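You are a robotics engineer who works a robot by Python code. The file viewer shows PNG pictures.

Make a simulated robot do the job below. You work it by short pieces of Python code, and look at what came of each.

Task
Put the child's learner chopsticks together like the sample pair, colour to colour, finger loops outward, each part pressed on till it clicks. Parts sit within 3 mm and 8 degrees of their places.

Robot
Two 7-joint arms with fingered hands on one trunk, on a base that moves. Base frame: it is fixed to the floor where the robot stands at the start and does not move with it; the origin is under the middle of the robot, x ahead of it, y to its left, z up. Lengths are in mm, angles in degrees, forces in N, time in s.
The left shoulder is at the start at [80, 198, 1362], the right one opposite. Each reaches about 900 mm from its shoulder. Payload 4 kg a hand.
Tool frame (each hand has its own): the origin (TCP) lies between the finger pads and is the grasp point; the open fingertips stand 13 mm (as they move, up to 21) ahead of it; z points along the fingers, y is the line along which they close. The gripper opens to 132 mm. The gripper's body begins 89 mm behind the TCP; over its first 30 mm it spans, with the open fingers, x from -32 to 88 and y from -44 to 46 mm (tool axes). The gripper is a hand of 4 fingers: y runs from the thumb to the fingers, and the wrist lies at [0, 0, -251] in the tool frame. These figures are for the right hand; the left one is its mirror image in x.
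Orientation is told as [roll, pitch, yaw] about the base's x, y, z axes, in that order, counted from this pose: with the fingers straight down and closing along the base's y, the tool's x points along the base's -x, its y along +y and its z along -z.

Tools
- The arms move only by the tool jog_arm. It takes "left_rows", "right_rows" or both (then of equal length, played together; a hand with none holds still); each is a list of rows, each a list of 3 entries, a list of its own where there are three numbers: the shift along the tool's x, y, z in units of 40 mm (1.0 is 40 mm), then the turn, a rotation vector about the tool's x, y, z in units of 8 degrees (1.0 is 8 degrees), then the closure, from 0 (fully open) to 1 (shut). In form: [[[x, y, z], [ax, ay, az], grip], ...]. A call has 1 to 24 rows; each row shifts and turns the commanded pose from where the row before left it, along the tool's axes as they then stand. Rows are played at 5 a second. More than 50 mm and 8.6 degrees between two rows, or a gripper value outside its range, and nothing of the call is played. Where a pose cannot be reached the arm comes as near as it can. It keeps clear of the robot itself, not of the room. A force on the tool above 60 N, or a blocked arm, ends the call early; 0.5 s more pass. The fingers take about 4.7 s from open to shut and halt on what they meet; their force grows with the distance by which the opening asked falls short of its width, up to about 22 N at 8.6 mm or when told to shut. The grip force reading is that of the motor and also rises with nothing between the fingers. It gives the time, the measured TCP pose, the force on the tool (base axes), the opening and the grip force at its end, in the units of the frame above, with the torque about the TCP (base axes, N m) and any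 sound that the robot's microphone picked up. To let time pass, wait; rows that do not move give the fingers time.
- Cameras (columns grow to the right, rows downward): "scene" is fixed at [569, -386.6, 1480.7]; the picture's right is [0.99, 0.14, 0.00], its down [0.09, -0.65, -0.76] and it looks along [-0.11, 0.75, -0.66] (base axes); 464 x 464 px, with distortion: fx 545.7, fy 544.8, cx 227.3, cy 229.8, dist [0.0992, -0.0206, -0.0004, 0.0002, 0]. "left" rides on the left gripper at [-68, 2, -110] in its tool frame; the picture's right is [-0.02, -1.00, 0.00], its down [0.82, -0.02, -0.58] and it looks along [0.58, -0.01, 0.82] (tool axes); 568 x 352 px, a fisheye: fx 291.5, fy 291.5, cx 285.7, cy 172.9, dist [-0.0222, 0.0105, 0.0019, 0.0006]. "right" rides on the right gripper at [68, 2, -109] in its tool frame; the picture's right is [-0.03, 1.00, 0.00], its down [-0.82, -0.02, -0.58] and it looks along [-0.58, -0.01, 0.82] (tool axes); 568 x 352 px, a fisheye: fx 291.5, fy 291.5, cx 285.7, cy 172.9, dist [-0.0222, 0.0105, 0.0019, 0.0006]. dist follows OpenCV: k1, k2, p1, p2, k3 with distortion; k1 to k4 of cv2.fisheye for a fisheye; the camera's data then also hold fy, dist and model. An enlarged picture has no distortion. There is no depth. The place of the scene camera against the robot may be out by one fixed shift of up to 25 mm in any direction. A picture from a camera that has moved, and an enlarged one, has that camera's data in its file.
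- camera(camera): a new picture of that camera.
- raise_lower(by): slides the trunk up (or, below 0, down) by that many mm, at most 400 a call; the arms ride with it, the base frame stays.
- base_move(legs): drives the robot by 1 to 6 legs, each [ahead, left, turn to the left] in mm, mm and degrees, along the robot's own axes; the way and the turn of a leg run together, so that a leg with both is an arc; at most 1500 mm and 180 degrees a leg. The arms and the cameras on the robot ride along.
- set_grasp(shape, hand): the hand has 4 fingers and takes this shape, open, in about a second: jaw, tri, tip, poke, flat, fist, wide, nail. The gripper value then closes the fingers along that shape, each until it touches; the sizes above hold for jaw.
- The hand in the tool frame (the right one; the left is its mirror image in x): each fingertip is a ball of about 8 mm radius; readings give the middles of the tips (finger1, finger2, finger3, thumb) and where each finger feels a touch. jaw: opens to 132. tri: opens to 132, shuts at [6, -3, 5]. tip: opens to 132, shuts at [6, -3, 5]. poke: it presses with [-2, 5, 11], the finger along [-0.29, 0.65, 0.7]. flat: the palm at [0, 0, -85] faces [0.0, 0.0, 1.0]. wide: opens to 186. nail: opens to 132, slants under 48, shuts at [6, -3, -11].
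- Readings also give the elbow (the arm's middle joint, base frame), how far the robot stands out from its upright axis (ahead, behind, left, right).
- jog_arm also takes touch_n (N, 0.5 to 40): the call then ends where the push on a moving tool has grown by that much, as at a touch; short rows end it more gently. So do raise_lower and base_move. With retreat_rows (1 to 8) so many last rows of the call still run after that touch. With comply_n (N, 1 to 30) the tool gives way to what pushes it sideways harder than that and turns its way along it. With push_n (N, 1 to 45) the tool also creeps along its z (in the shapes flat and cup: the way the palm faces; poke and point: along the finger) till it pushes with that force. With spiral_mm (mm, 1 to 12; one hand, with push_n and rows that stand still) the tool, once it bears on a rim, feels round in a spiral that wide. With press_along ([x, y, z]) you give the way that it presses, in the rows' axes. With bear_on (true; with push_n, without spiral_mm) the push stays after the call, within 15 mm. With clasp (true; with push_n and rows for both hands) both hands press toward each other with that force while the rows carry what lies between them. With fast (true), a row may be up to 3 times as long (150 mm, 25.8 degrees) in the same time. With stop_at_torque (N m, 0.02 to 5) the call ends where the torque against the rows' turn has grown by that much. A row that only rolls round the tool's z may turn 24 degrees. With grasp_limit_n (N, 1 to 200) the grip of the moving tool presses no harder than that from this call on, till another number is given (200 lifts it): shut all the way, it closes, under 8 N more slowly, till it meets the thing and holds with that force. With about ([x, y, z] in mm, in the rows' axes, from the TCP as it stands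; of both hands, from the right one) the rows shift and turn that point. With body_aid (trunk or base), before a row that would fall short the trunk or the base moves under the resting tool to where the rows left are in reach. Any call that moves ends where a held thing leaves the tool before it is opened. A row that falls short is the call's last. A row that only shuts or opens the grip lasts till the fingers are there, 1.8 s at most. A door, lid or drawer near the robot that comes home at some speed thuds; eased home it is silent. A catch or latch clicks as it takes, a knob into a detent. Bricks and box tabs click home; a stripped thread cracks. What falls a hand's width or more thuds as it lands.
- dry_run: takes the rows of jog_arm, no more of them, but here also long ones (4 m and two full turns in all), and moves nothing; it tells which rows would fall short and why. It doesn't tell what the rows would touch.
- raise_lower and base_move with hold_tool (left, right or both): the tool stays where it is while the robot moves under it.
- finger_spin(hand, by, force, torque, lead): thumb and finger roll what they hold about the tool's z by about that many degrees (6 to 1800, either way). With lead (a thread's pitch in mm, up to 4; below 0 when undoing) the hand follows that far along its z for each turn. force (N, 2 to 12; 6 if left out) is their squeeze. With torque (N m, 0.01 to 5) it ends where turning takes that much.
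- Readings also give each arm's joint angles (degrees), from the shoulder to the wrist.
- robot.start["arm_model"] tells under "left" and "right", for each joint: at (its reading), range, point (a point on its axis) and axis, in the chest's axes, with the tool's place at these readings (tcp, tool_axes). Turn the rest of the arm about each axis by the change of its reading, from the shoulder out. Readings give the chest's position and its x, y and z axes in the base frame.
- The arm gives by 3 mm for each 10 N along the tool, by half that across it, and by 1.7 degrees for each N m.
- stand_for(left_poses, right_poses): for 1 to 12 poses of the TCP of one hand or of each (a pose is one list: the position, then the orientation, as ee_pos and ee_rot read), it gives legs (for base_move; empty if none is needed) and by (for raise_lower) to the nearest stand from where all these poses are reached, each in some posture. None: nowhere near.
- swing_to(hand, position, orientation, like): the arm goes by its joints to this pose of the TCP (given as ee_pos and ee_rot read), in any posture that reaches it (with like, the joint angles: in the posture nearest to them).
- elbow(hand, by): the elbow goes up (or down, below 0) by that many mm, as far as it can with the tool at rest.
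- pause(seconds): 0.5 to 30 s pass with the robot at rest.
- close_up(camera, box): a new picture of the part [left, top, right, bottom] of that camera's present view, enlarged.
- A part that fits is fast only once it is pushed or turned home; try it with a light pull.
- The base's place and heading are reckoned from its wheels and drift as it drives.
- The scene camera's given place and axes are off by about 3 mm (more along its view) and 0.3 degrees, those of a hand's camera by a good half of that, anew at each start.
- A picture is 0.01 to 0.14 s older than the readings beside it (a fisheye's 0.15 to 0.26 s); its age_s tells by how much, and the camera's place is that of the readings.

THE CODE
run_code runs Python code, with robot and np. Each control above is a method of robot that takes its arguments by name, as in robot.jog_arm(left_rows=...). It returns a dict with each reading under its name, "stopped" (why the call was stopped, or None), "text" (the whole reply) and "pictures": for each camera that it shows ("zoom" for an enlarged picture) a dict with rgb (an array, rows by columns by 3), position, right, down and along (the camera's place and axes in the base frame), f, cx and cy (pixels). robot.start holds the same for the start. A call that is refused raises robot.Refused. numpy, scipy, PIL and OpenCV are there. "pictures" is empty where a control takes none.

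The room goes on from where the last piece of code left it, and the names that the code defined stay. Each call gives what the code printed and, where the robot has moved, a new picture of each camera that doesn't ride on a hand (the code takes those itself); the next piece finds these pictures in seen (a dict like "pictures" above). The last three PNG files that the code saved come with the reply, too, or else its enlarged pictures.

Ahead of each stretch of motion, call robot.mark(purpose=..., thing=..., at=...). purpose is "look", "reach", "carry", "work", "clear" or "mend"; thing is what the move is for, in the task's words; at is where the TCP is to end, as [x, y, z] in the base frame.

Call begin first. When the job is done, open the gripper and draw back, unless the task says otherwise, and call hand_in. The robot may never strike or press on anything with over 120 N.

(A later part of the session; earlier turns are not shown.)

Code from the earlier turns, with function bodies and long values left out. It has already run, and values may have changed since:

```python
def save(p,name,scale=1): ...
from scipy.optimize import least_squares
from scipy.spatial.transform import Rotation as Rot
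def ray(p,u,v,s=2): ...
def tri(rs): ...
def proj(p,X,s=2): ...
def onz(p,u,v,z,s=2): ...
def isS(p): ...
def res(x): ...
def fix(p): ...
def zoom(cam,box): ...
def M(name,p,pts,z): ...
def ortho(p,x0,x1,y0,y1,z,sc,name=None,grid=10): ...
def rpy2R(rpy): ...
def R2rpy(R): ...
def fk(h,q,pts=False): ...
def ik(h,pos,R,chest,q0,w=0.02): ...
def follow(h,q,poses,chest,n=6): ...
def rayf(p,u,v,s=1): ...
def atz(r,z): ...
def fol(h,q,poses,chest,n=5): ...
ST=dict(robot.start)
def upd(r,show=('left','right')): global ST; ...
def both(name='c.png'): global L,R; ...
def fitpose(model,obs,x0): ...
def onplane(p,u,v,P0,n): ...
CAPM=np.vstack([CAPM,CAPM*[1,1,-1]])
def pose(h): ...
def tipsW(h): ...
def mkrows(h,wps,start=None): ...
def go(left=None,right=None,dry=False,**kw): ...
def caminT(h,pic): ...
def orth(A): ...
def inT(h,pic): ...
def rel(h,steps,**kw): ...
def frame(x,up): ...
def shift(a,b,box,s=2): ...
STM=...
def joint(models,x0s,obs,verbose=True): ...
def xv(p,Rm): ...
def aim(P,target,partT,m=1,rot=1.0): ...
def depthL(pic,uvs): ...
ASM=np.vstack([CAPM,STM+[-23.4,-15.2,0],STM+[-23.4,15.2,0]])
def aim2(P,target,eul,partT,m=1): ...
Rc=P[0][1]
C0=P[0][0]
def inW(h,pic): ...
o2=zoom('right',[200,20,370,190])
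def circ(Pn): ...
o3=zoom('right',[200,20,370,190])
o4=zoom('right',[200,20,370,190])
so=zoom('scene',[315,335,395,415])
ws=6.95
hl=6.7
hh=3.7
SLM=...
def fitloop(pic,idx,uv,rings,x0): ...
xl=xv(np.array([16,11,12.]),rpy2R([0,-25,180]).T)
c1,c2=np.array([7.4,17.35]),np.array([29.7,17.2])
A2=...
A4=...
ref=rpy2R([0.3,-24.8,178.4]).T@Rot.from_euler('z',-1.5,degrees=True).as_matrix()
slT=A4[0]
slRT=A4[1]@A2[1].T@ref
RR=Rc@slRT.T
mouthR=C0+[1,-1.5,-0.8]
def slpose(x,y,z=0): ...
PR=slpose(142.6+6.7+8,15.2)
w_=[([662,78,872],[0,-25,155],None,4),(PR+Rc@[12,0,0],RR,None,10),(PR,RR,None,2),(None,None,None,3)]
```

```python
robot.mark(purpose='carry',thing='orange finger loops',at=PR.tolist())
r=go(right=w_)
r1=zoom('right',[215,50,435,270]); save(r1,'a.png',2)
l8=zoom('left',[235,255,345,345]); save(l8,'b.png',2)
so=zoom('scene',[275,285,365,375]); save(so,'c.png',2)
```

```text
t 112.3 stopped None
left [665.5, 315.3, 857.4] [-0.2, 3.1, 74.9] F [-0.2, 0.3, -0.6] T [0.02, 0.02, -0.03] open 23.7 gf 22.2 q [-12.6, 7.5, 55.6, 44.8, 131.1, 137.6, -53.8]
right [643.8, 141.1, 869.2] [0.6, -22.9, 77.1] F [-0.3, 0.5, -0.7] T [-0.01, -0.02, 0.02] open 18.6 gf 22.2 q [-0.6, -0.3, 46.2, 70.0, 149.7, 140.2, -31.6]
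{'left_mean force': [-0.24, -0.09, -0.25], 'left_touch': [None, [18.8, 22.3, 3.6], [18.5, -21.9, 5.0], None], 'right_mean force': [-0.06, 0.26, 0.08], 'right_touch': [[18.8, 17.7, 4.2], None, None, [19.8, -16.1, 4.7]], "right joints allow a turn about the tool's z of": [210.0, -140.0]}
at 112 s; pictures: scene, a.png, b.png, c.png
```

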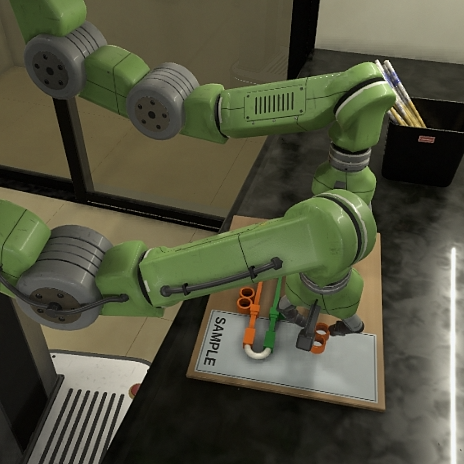

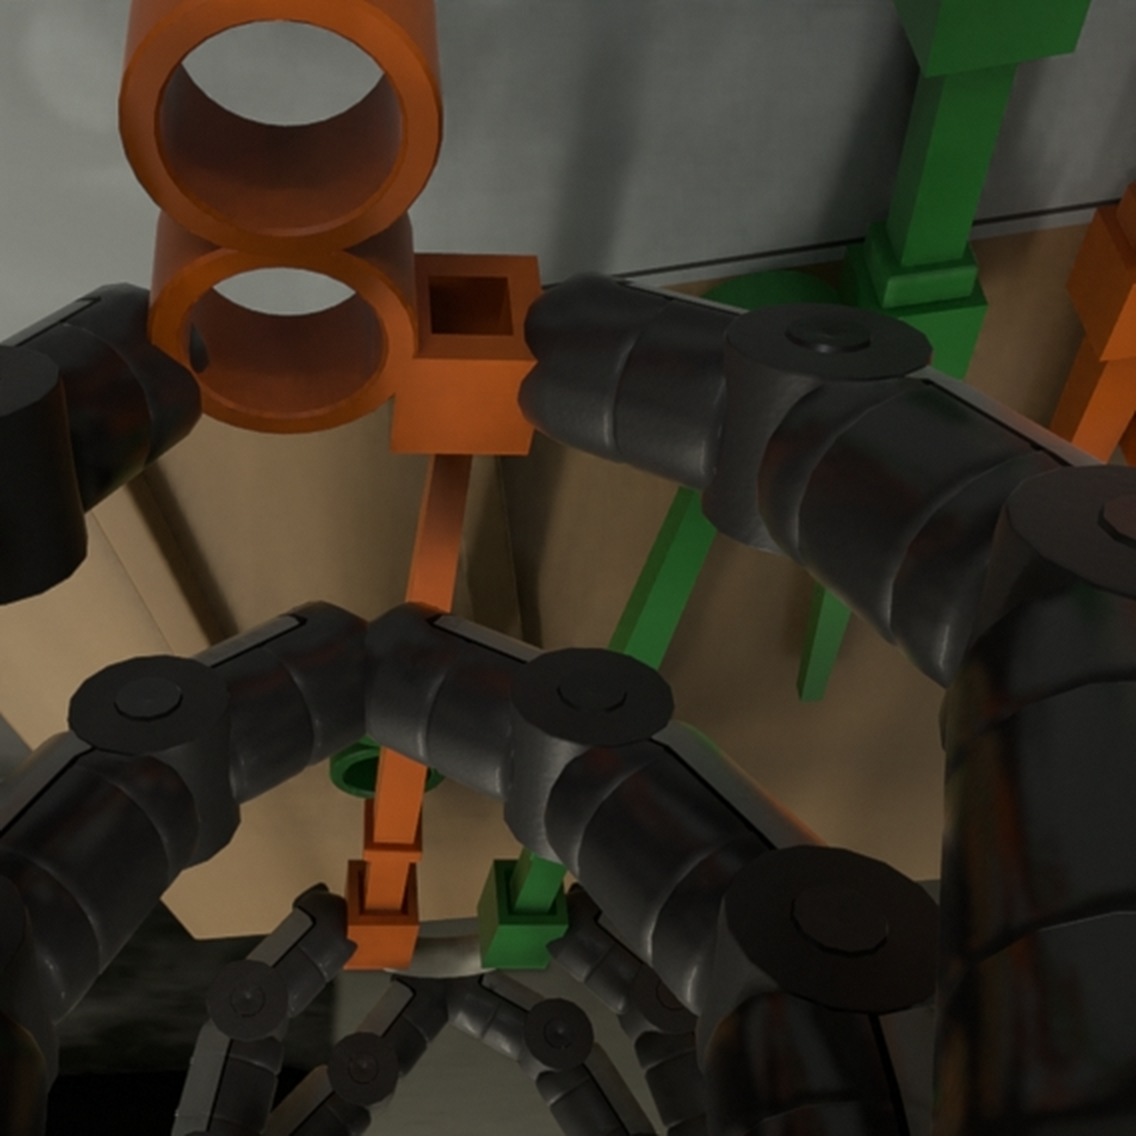

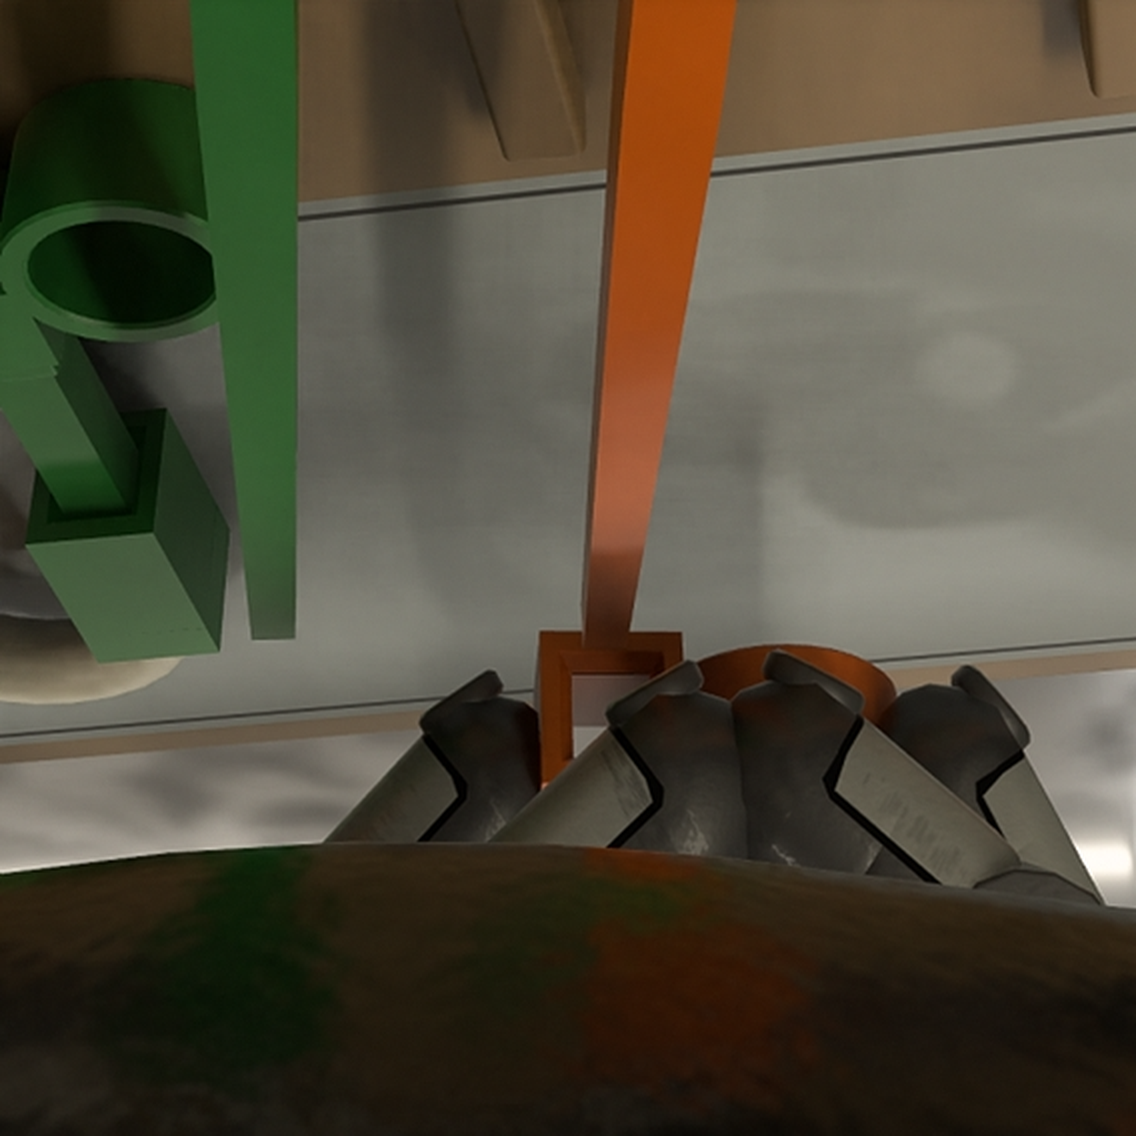

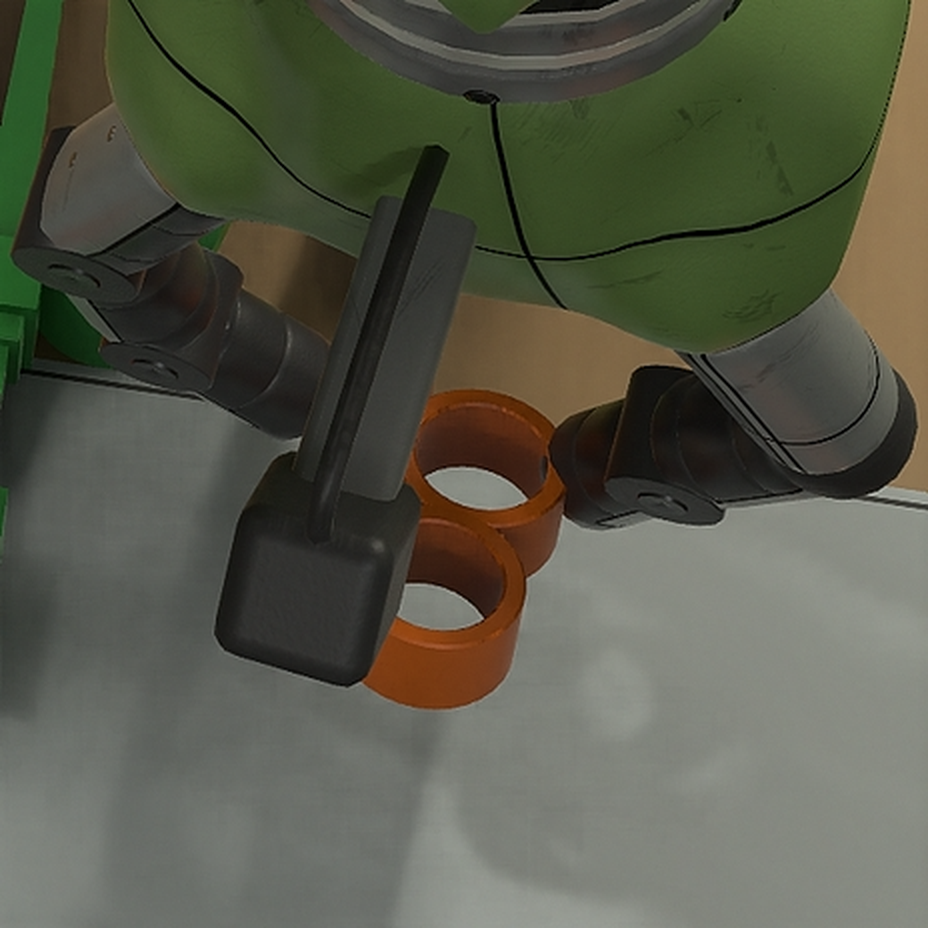

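```python
import inspect
print(pose('left'), pose('right'))
print(SLM); print(STM); print(slT, slRT)
s=robot.camera(camera='scene')['pictures']['scene']
print(proj(s, mouthR+Rc@np.array([142.6,15.2,0])))
```

```text
(array([665.5, 315.3, 857.4]), array([[-0.26, -0.97, -0.01],
       [-0.96,  0.26, -0.05],
       [ 0.05, -0.  , -1.  ]])) (array([643.8, 141.1, 869.2]), array([[-0.21, -0.98,  0.08],
       [-0.9 ,  0.22,  0.38],
       [-0.39,  0.01, -0.92]]))
[[ 6.7   6.95  6.95]
 [ 6.7  -6.95  6.95]
 [-6.7  -6.95  6.95]
 [-6.7   6.95  6.95]
 [ 6.7   6.95 -6.95]
 [ 6.7  -6.95 -6.95]
 [-6.7  -6.95 -6.95]
 [-6.7   6.95 -6.95]
 [ 6.7   3.7   3.7 ]
 [ 6.7  -3.7   3.7 ]
 [ 6.7  -3.7  -3.7 ]
 [ 6.7   3.7  -3.7 ]]
[[  1.3    3.5    3.5 ]
 [  1.3   -3.5    3.5 ]
 [ 57.     5.17   5.17]
 [ 57.    -5.17   5.17]
 [ 52.     5.17   5.17]
 [ 52.    -5.17   5.17]
 [ 57.     5.17  -5.17]
 [ 57.     3.5    3.5 ]
 [ 57.    -3.5    3.5 ]
 [166.     2.     2.  ]
 [166.    -2.     2.  ]
 [ 52.     5.17  -5.17]]
[18.21 11.51 10.22] [[ 0.91  0.05 -0.4 ]
 [ 0.06 -1.    0.  ]
 [-0.4  -0.02 -0.91]]
[640.3  646.08]
at 112 s; pictures: none, as the robot has not moved
```

```python
s9=zoom('scene',[280,283,360,363]); save(s9,'a.png',2)
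l9=zoom('left',[235,255,345,345]); save(l9,'b.png',2)
r9=zoom('right',[215,50,435,270]); save(r9,'c.png',2)
```

```text
at 112 s; pictures: a.png, b.png, c.png
```

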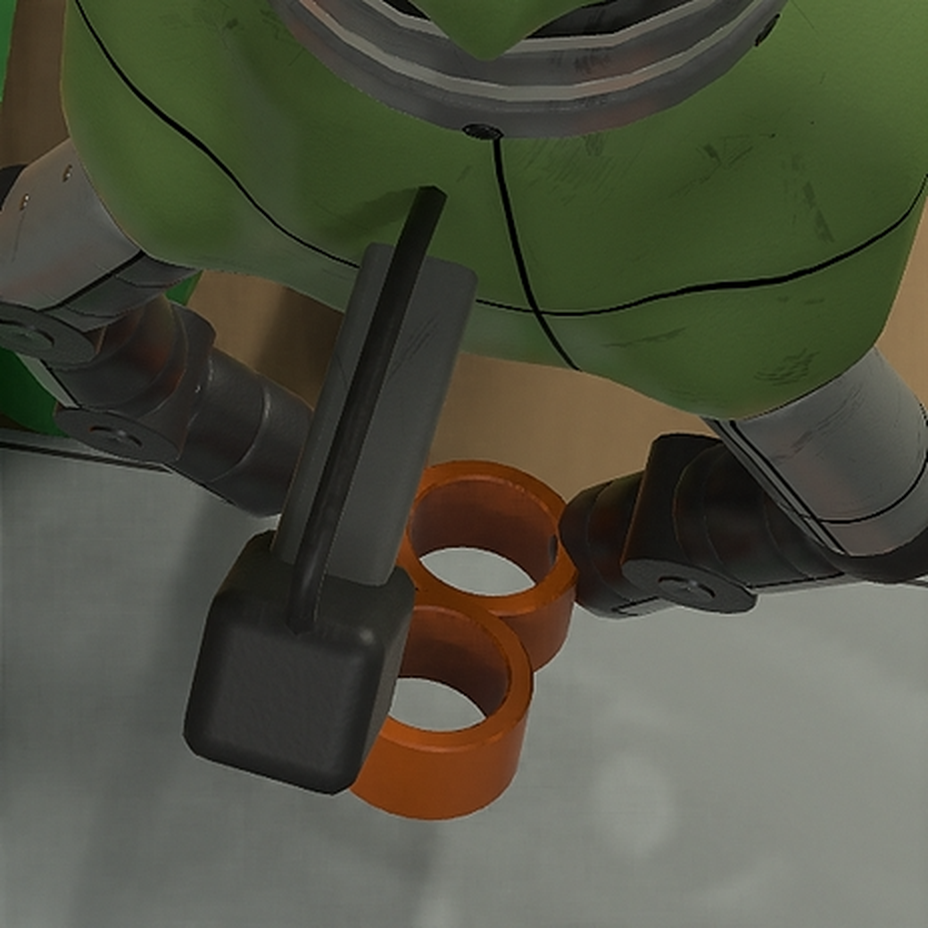

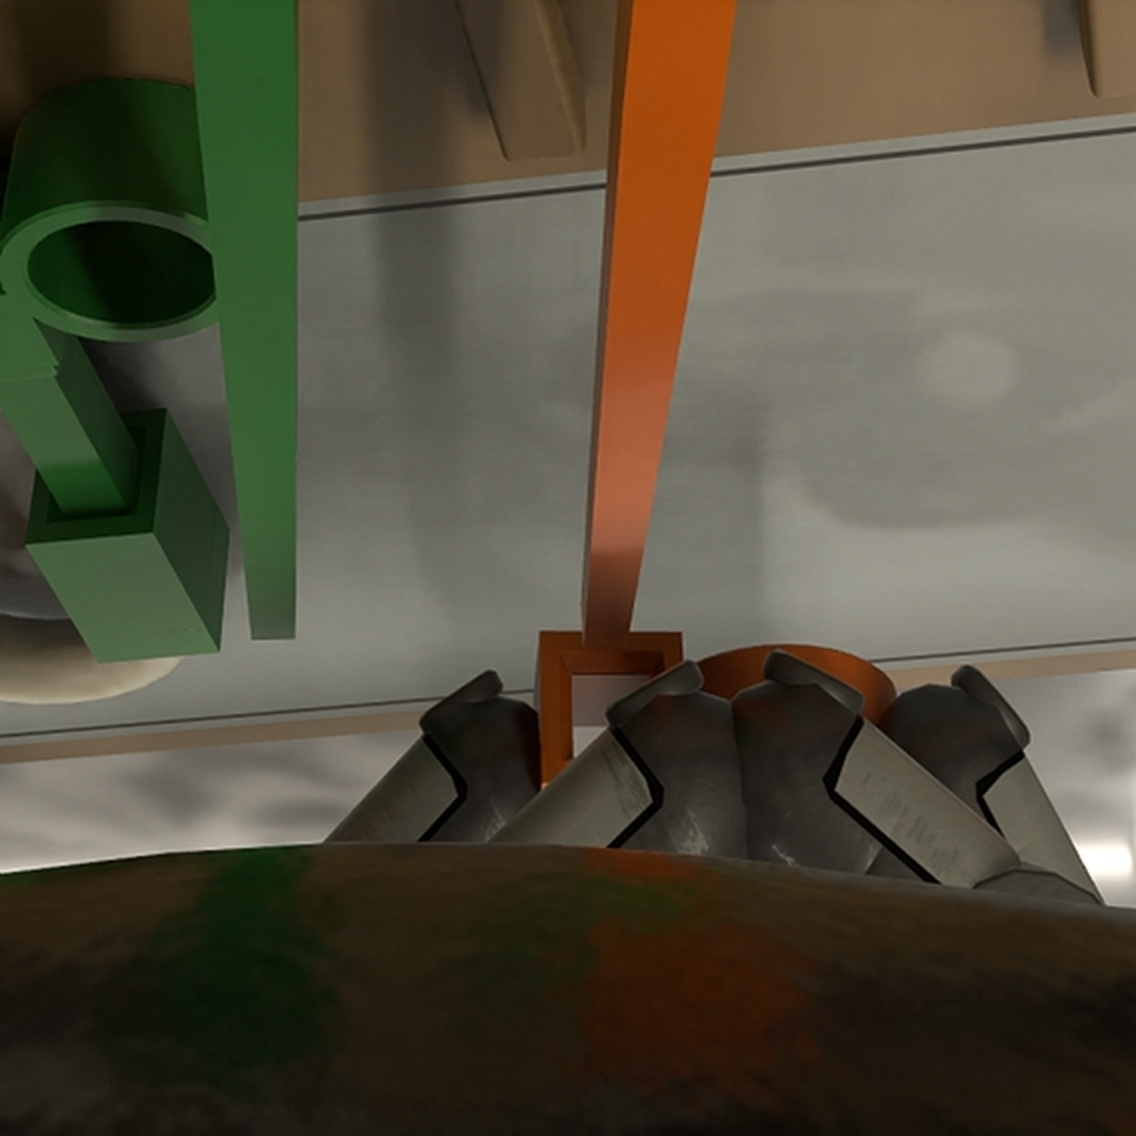

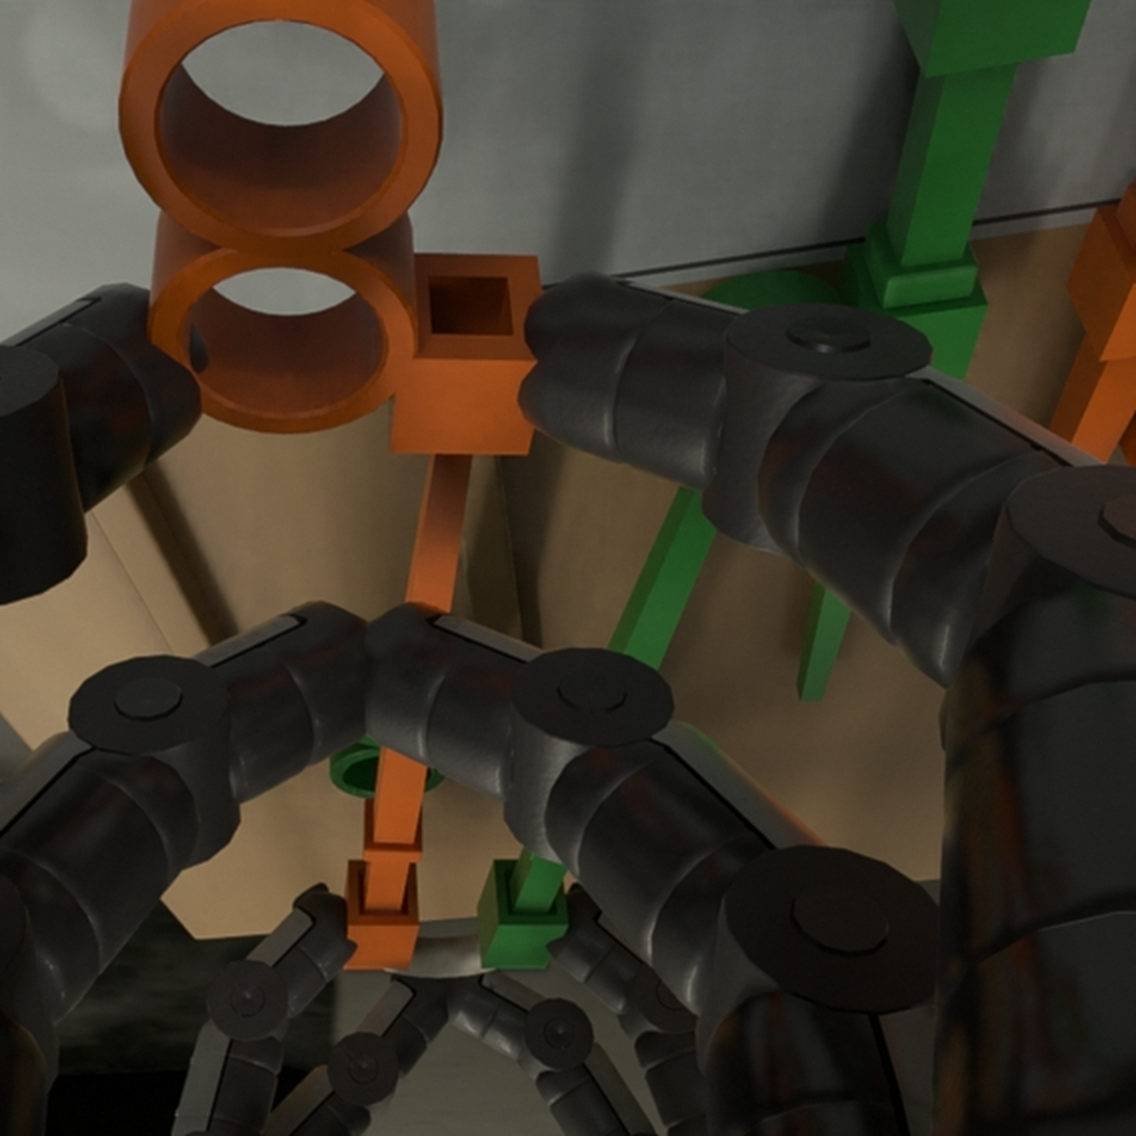

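```python
def toC(X): return Rc.T@(np.array(X)-C0)
def hitx(pic,u,v,x):
    o,d=ray(pic,u,v); oc=toC(o); dc=Rc.T@d
    return oc+dc*(x-oc[0])/dc[0]
def hitz(pic,u,v,z):
    o,d=ray(pic,u,v); oc=toC(o); dc=Rc.T@d
    return oc+dc*(z-oc[2])/dc[2]
print('camL',toC(l9['position']),'camR',toC(r9['position']))
for uv in [(585,646),(628,646),(252,639),(295,639)]: print('tip',hitx(l9,*uv,142.6))
for x in (148,150.6,153):
    print(x,hitx(l9,539,631,x),hitx(l9,682,632,x), hitx(l9,560,653,x),hitx(l9,572,675,x+13.4))
p,Rm=pose('right'); S=p+Rm@slT; print('sleeve by kin',toC(S), Rot.from_matrix(Rc.T@Rm@slRT).as_euler('xyz',degrees=True))
print('proj sleeve in r9',proj(r9,S+(Rm@slRT@SLM.T).T))
print('sock',proj(r9,C0+(Rc@CAPM.T).T))
print('stick', proj(r9,C0+(Rc@ASM[28:40].T).T))
```

```text
camL [-101.14   -2.06  114.87] camR [248.73  33.25  90.66]
tip [142.6   13.3    0.16]
tip [142.6   17.29   0.13]
tip [142.6  -17.45  -0.24]
tip [142.6  -13.49  -0.27]
148 [148.     9.31  -3.74] [148.    22.92  -3.75] [148.    11.26  -1.71] [161.4   13.12  -5.86]
150.6 [150.6    9.43  -4.98] [150.6   23.18  -4.99] [150.6   11.4   -2.93] [164.    13.27  -7.06]
153 [153.     9.54  -6.12] [153.    23.42  -6.13] [153.    11.53  -4.05] [166.4   13.41  -8.16]
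sleeve by kin [156.86  17.91   1.  ] [-0.04  0.08 -0.06]
proj sleeve in r9 [[398.13 338.77]
 [551.   341.01]
 [528.22 437.09]
 [389.07 435.42]
 [393.4  232.02]
 [537.45 234.55]
 [517.03 334.63]
 [385.23 332.68]
 [432.32 313.19]
 [512.55 314.43]
 [506.44 257.75]
 [428.7  256.44]]
sock [[577.75 919.25]
 [507.67 919.41]
 [489.71 961.38]
 [553.78 961.17]
 [427.4  919.58]
 [356.76 919.74]
 [351.8  961.84]
 [416.34 961.63]
 [570.55 852.83]
 [502.38 852.86]
 [485.32 899.38]
 [547.79 899.28]
 [424.31 852.9 ]
 [355.6  852.93]
 [350.87 899.61]
 [413.79 899.5 ]]
stick [[369.16 936.82]
 [401.38 936.74]
 [374.58 847.98]
 [432.26 847.96]
 [373.19 858.25]
 [429.82 858.22]
 [373.23 794.76]
 [383.65 839.22]
 [422.55 839.22]
 [454.71 439.09]
 [491.92 439.49]
 [371.9  805.76]]
at 112 s; pictures: none, as the robot has not moved
```

```python
p,Rm=pose('right')
robot.mark(purpose='work',thing='orange finger loops onto the orange chopstick',at=[float(a) for a in slpose(40.3,15.2)])
r=go(right=rel('right',[(Rc@[-2.5,-0.9,-3.5],None,1.0,2),(Rc@[-12,0,0],None,1.0,5),(Rc@[-16,0,0.2],None,1.0,4),([0,0,0],None,1.0,3)]),touch_n=2.5)
l9=zoom('left',[235,255,345,345]); save(l9,'b.png',2)
r9=zoom('right',[215,50,435,270]); save(r9,'c.png',2)
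```

```text
t 115.8 stopped None
left [665.4, 315.4, 857.5] [-0.2, 3.1, 74.9] F [0.7, -1.0, -0.3] T [0.01, 0.0, 0.02] open 23.7 gf 21.8 q [-12.6, 7.5, 55.6, 44.8, 131.1, 137.6, -53.8]
right [651.3, 170.7, 865.4] [0.6, -22.9, 77.1] F [-0.3, -0.1, -0.5] T [-0.03, -0.05, 0.0] open 18.6 gf 21.9 q [-4.4, 2.4, 43.0, 69.5, 151.9, 136.2, -25.7]
{'left_mean force': [0.08, -0.35, -0.15], 'left_touch': [None, [18.3, 22.1, 3.9], [18.6, -21.4, 5.2], None], 'right_mean force': [-0.18, 0.22, -0.28], 'right_touch': [[18.8, 18.5, 4.2], None, None, [20.6, -15.6, 4.5]], "right joints allow a turn about the tool's z of": [200.0, -150.0]}
at 116 s; pictures: scene, b.png, c.png
```

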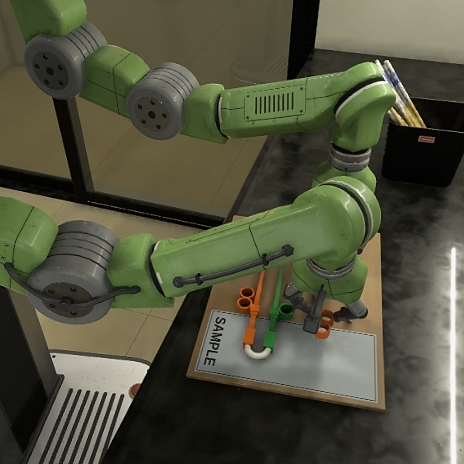

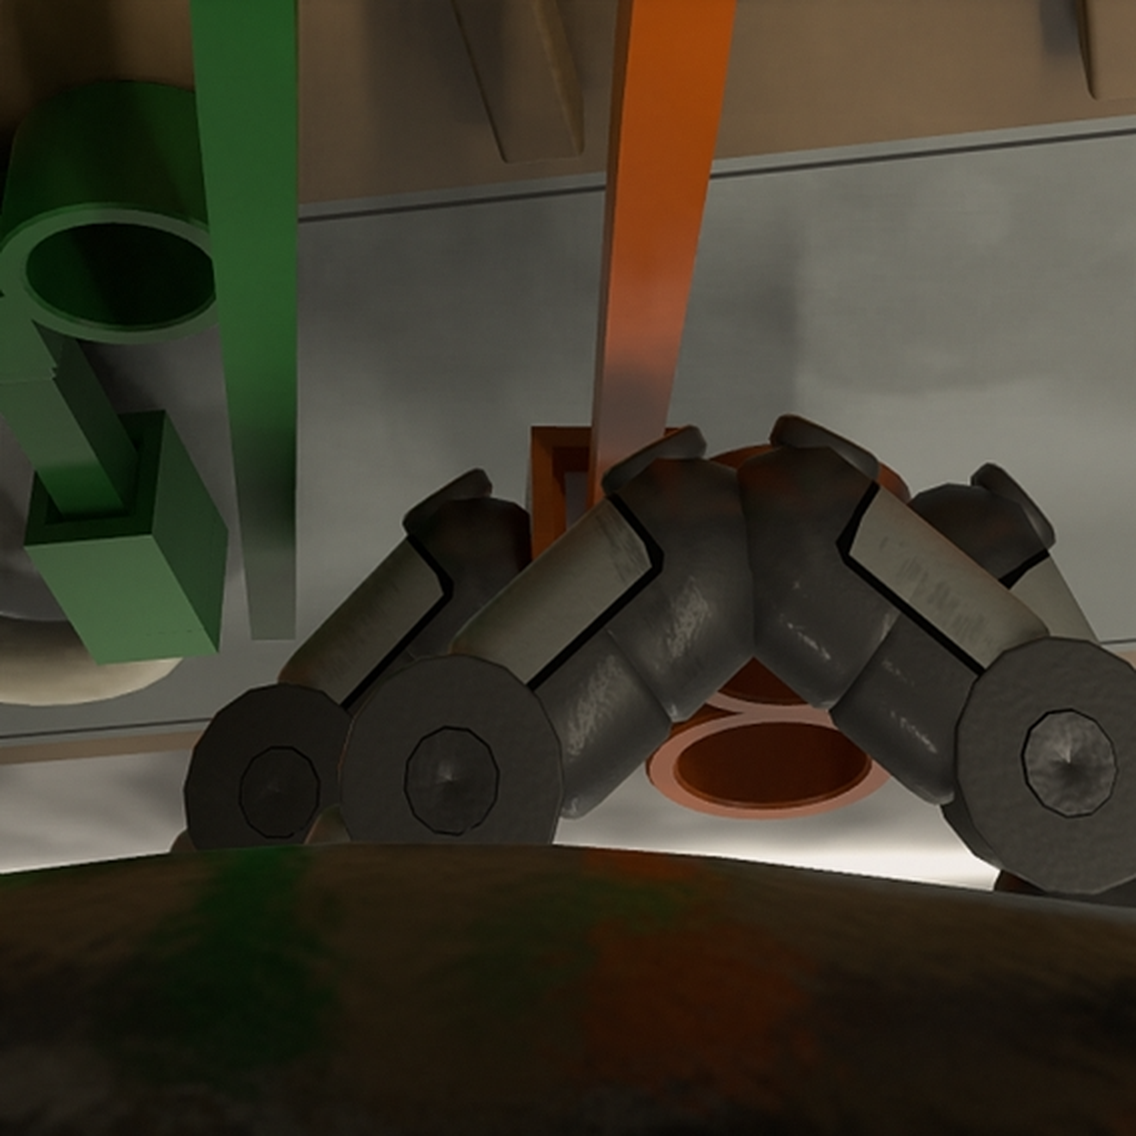

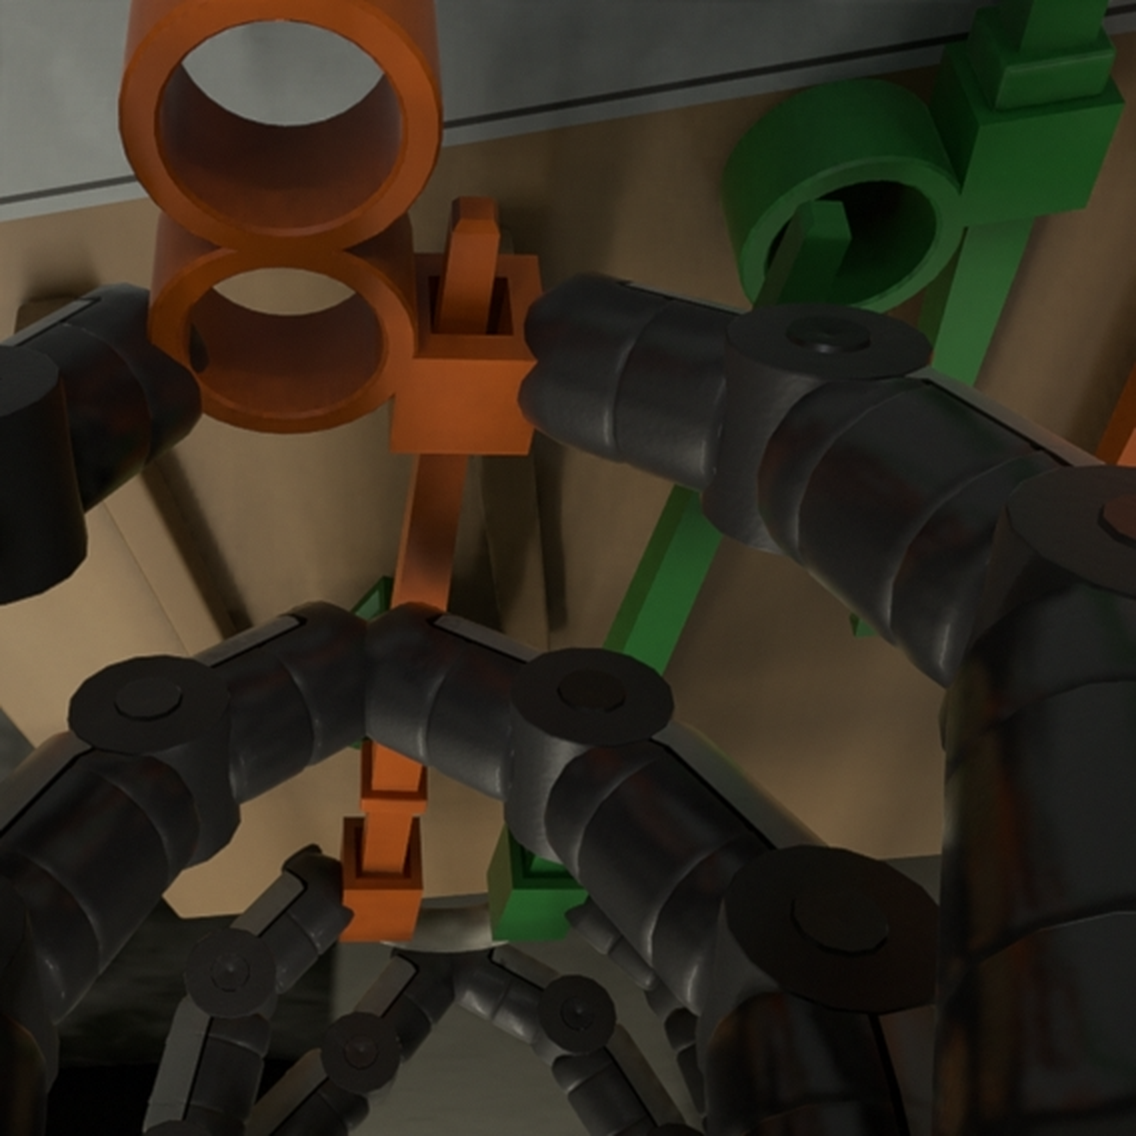

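```python
from scipy.optimize import least_squares
def fit1(pic,P,uv,p0,R0,wr=0.0):
    P=np.array(P,float); uv=np.array(uv,float)
    def f(x):
        Rm=Rot.from_rotvec(x[3:],degrees=True).as_matrix()@R0
        return np.r_[(proj(pic,p0+x[:3]+P@Rm.T)-uv).ravel(), wr*x[3:]]
    s=least_squares(f,np.zeros(6))
    return p0+s.x[:3],Rot.from_rotvec(s.x[3:],degrees=True).as_matrix()@R0,np.round(s.fun,1)
p,Rm=pose('right'); S=p+Rm@slT
Sp,SR,e=fit1(r9,SLM[[3,2,5,8,9,10,11]],[(391,451),(529,455),(537,256),(430,334),(513,336),(509,277),(429,276)],S,Rm@slRT,3); print(e)
Ap,AR,e=fit1(r9,ASM[[37,38,25,26,5,4,6,7,13,1,2,30,31]],[(452,232),(498,233),(804,237),(851,238),(341,887),(423,888),(340,941),(414,941),(343,818),(504,888),(491,939),(361,800),(427,800)],mouthR,Rc,1); print(e)
print('sleeve in asm',AR.T@(Sp-Ap),Rot.from_matrix(AR.T@SR).as_euler('xyz',degrees=True),Rot.from_matrix(AR).as_euler('xyz',degrees=True),Ap)
```

```text
[-0.9  1.7 -1.  -0.3  0.8 -1.3  2.9 -0.5 -0.6 -1.  -2.1  1.   0.8  0.5 -0.2  0.9  0.7]
[-0.   0.   0.7 -0.3 -0.   0.4 -1.2  0.   1.2  1.9 -1.1  0.6 -2.1 -0.5 -4.1 -0.9 -1.9 -2.8  8.3  0.2  0.7  0.6 -0.1  0.2 -0.1  0.1  0.6 -0.5 -0. ]
sleeve in asm [124.38  14.03  -1.45] [-0.63 -0.8   0.18] [  -0.01   -0.28 -105.8 ] [657.59 286.88 849.24]
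at 116 s; pictures: none, as the robot has not moved
```

```python
r=go(right=rel('right',[(Rc@[-72,0.6,1.2],None,1.0,15),([0,0,0],None,1.0,3)]),touch_n=6)
l9=zoom('left',[195,140,385,330]); save(l9,'b.png',2)
r9=zoom('right',[215,50,435,270]); save(r9,'c.png',2)
```

```text
t 119.6 stopped None
left [665.5, 315.5, 857.5] [-0.2, 3.0, 75.0] F [0.5, 0.6, -0.8] T [0.02, -0.03, 0.04] open 23.7 gf 21.8 q [-12.6, 7.5, 55.6, 44.8, 131.1, 137.6, -53.7]
right [672.7, 239.5, 865.5] [0.6, -22.9, 77.1] F [-0.4, -0.4, -0.8] T [0.01, 0.0, 0.02] open 18.6 gf 21.8 q [-12.4, 10.4, 37.2, 65.7, 155.2, 128.7, -14.3]
{'left_mean force': [0.36, -0.03, -0.78], 'left_touch': [None, [18.3, 22.7, 3.8], [18.2, -21.8, 4.9], None], 'right_mean force': [-0.75, -0.06, 0.25], 'right_touch': [[19.0, 17.6, 4.8], None, None, [19.7, -16.8, 4.3]], "right joints allow a turn about the tool's z of": [190.0, -160.0]}
at 120 s; pictures: scene, b.png, c.png
```

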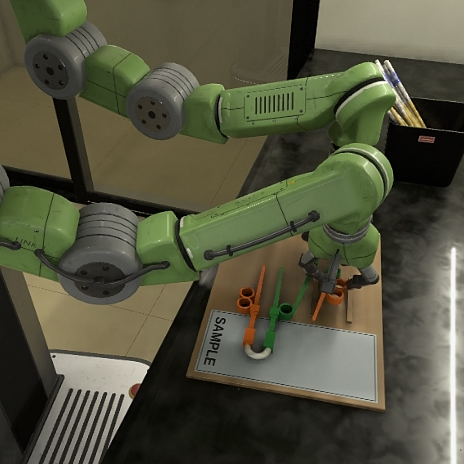

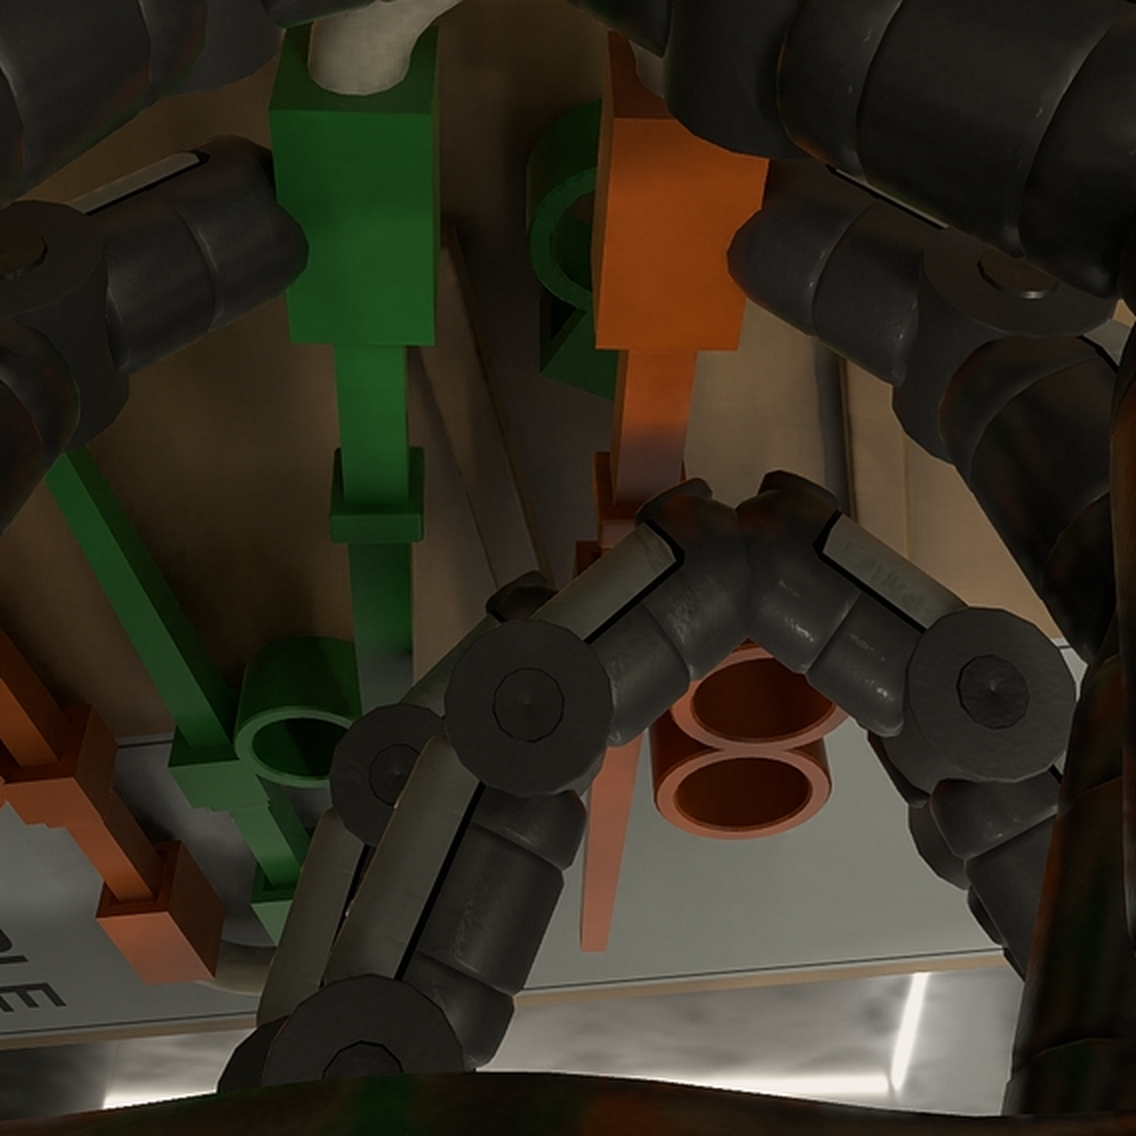

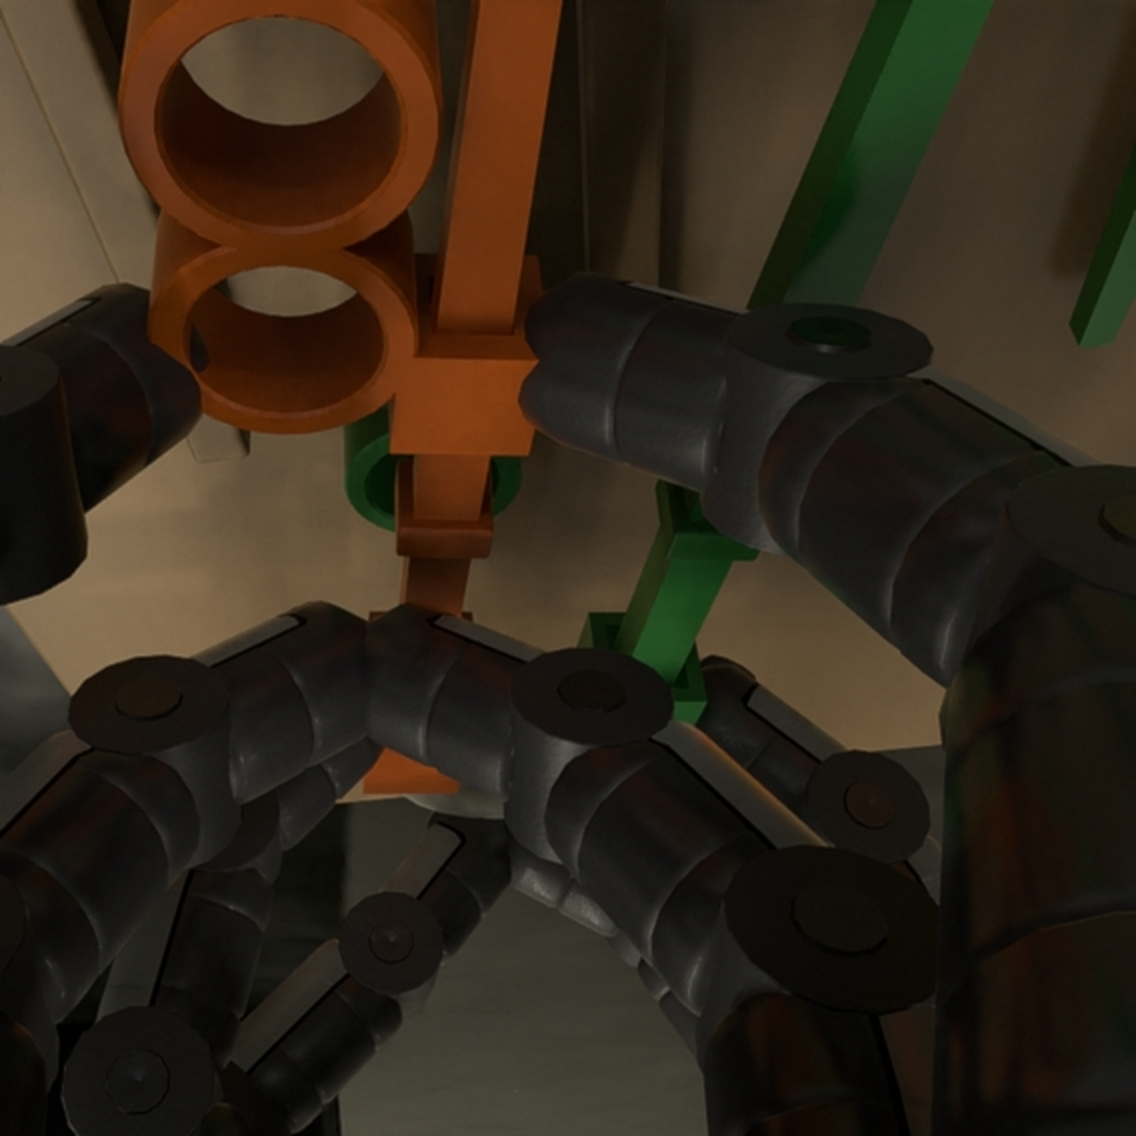

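```python
def frc(r):
    for h in ('left','right'):
        f=r.get(h+'_mean force') or r.get(h+'_ft_force')
        print(h,'F in cap',np.round(Rc.T@np.array(f),1))
r=go(right=rel('right',[(Rc@[-22,-0.4,0],None,1.0,14),([0,0,0],None,1.0,3)]),touch_n=12); frc(r)
l9=zoom('left',[195,140,385,330]); save(l9,'b.png',2)
r9=zoom('right',[215,50,435,270]); save(r9,'c.png',2)
```

```text
t 123.2 stopped None
left [665.7, 320.4, 857.4] [-0.2, 2.7, 75.1] F [2.1, 9.5, -1.0] T [0.11, -0.02, 0.12] open 23.7 gf 21.8 q [-12.4, 7.5, 55.6, 44.7, 130.8, 137.5, -53.7]
right [676.0, 258.0, 863.9] [0.6, -22.7, 77.4] F [-1.7, -9.5, 0.7] T [-0.1, 0.04, 0.11] open 18.6 gf 21.6 q [-14.6, 13.1, 35.6, 63.9, 155.8, 126.6, -11.6]
{'left_mean force': [2.6, 9.53, -0.85], 'left_touch': [[-15.2, 3.3, 4.6], [18.1, 21.3, 3.9], [17.3, -23.2, 4.9], None], 'right_mean force': [-2.75, -9.46, 0.29], 'right_touch': [[19.0, 17.8, 4.0], None, None, [19.9, -15.8, 4.5]], "right joints allow a turn about the tool's z of": [180.0, -160.0], 'heard': 'snap'}
left F in cap [-9.9 -0.1 -0.7]
right F in cap [ 9.9 -0.1  0.1]
at 123 s; pictures: scene, b.png, c.png
```

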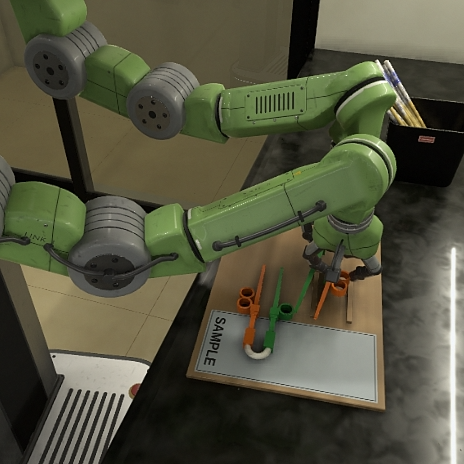

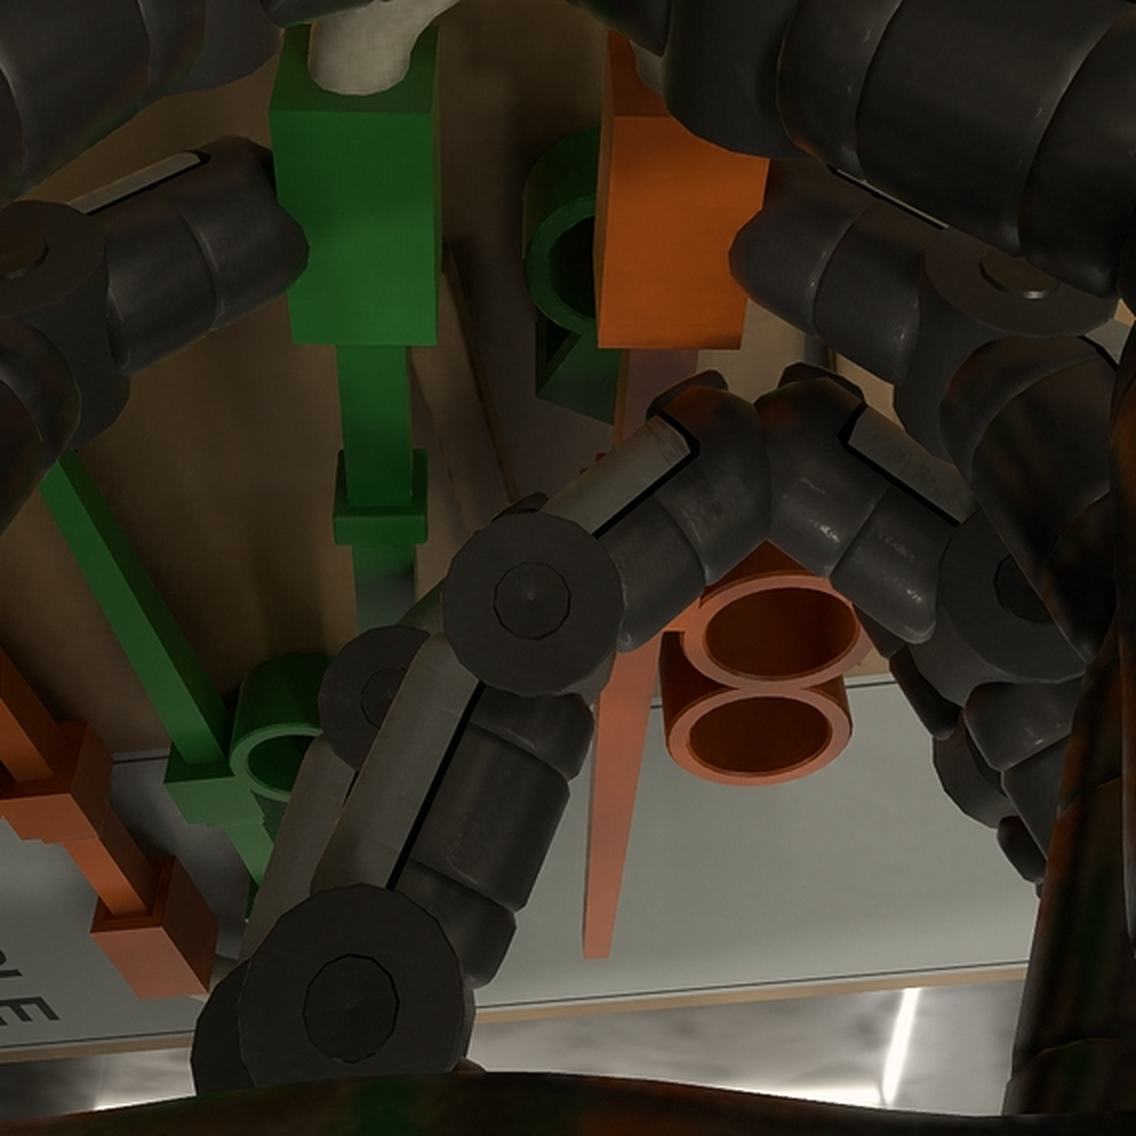

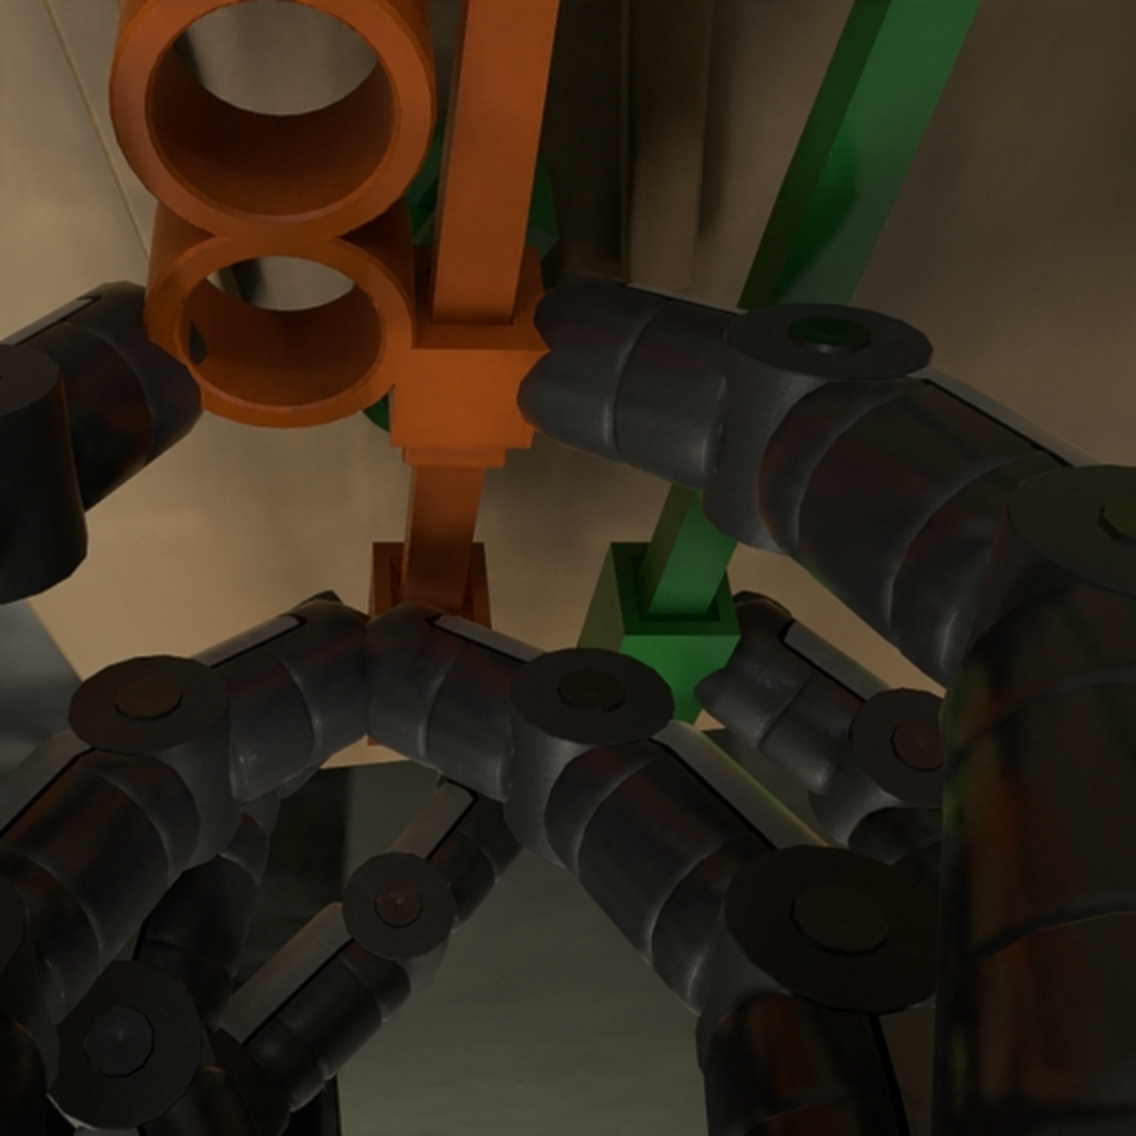

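```python
p,Rm=pose('right')
robot.mark(purpose='work',thing='orange finger loops (light pull to check)',at=[float(a) for a in p+Rc@[8,0,0]])
r=go(right=rel('right',[(Rc@[11.5,0,0],None,1.0,4),([0,0,0],None,1.0,3)])); frc(r)
r9=zoom('right',[215,50,435,270]); save(r9,'c.png',2)
```

```text
t 124.7 stopped None
left [664.3, 314.1, 858.4] [-0.3, 3.3, 74.7] F [-0.9, -3.7, 0.7] T [0.0, -0.03, -0.05] open 23.7 gf 21.6 q [-12.7, 7.5, 55.6, 44.8, 131.2, 137.6, -53.8]
right [673.2, 251.3, 864.6] [0.7, -23.1, 77.2] F [0.5, 3.9, 0.4] T [0.07, 0.03, -0.01] open 18.7 gf 22.3 q [-13.7, 11.6, 36.3, 65.1, 155.9, 127.4, -12.5]
{'left_mean force': [-0.47, -3.69, -0.69], 'left_touch': [None, [17.8, 22.0, 3.4], [17.4, -21.6, 4.9], None], 'right_mean force': [0.24, 3.88, 0.2], 'right_touch': [[18.8, 18.5, 4.2], None, None, [18.8, -15.7, 3.7]], "right joints allow a turn about the tool's z of": [180.0, -160.0]}
left F in cap [ 3.7  0.6 -0.8]
right F in cap [-3.8 -0.8  0.3]
at 125 s; pictures: scene, c.png
```

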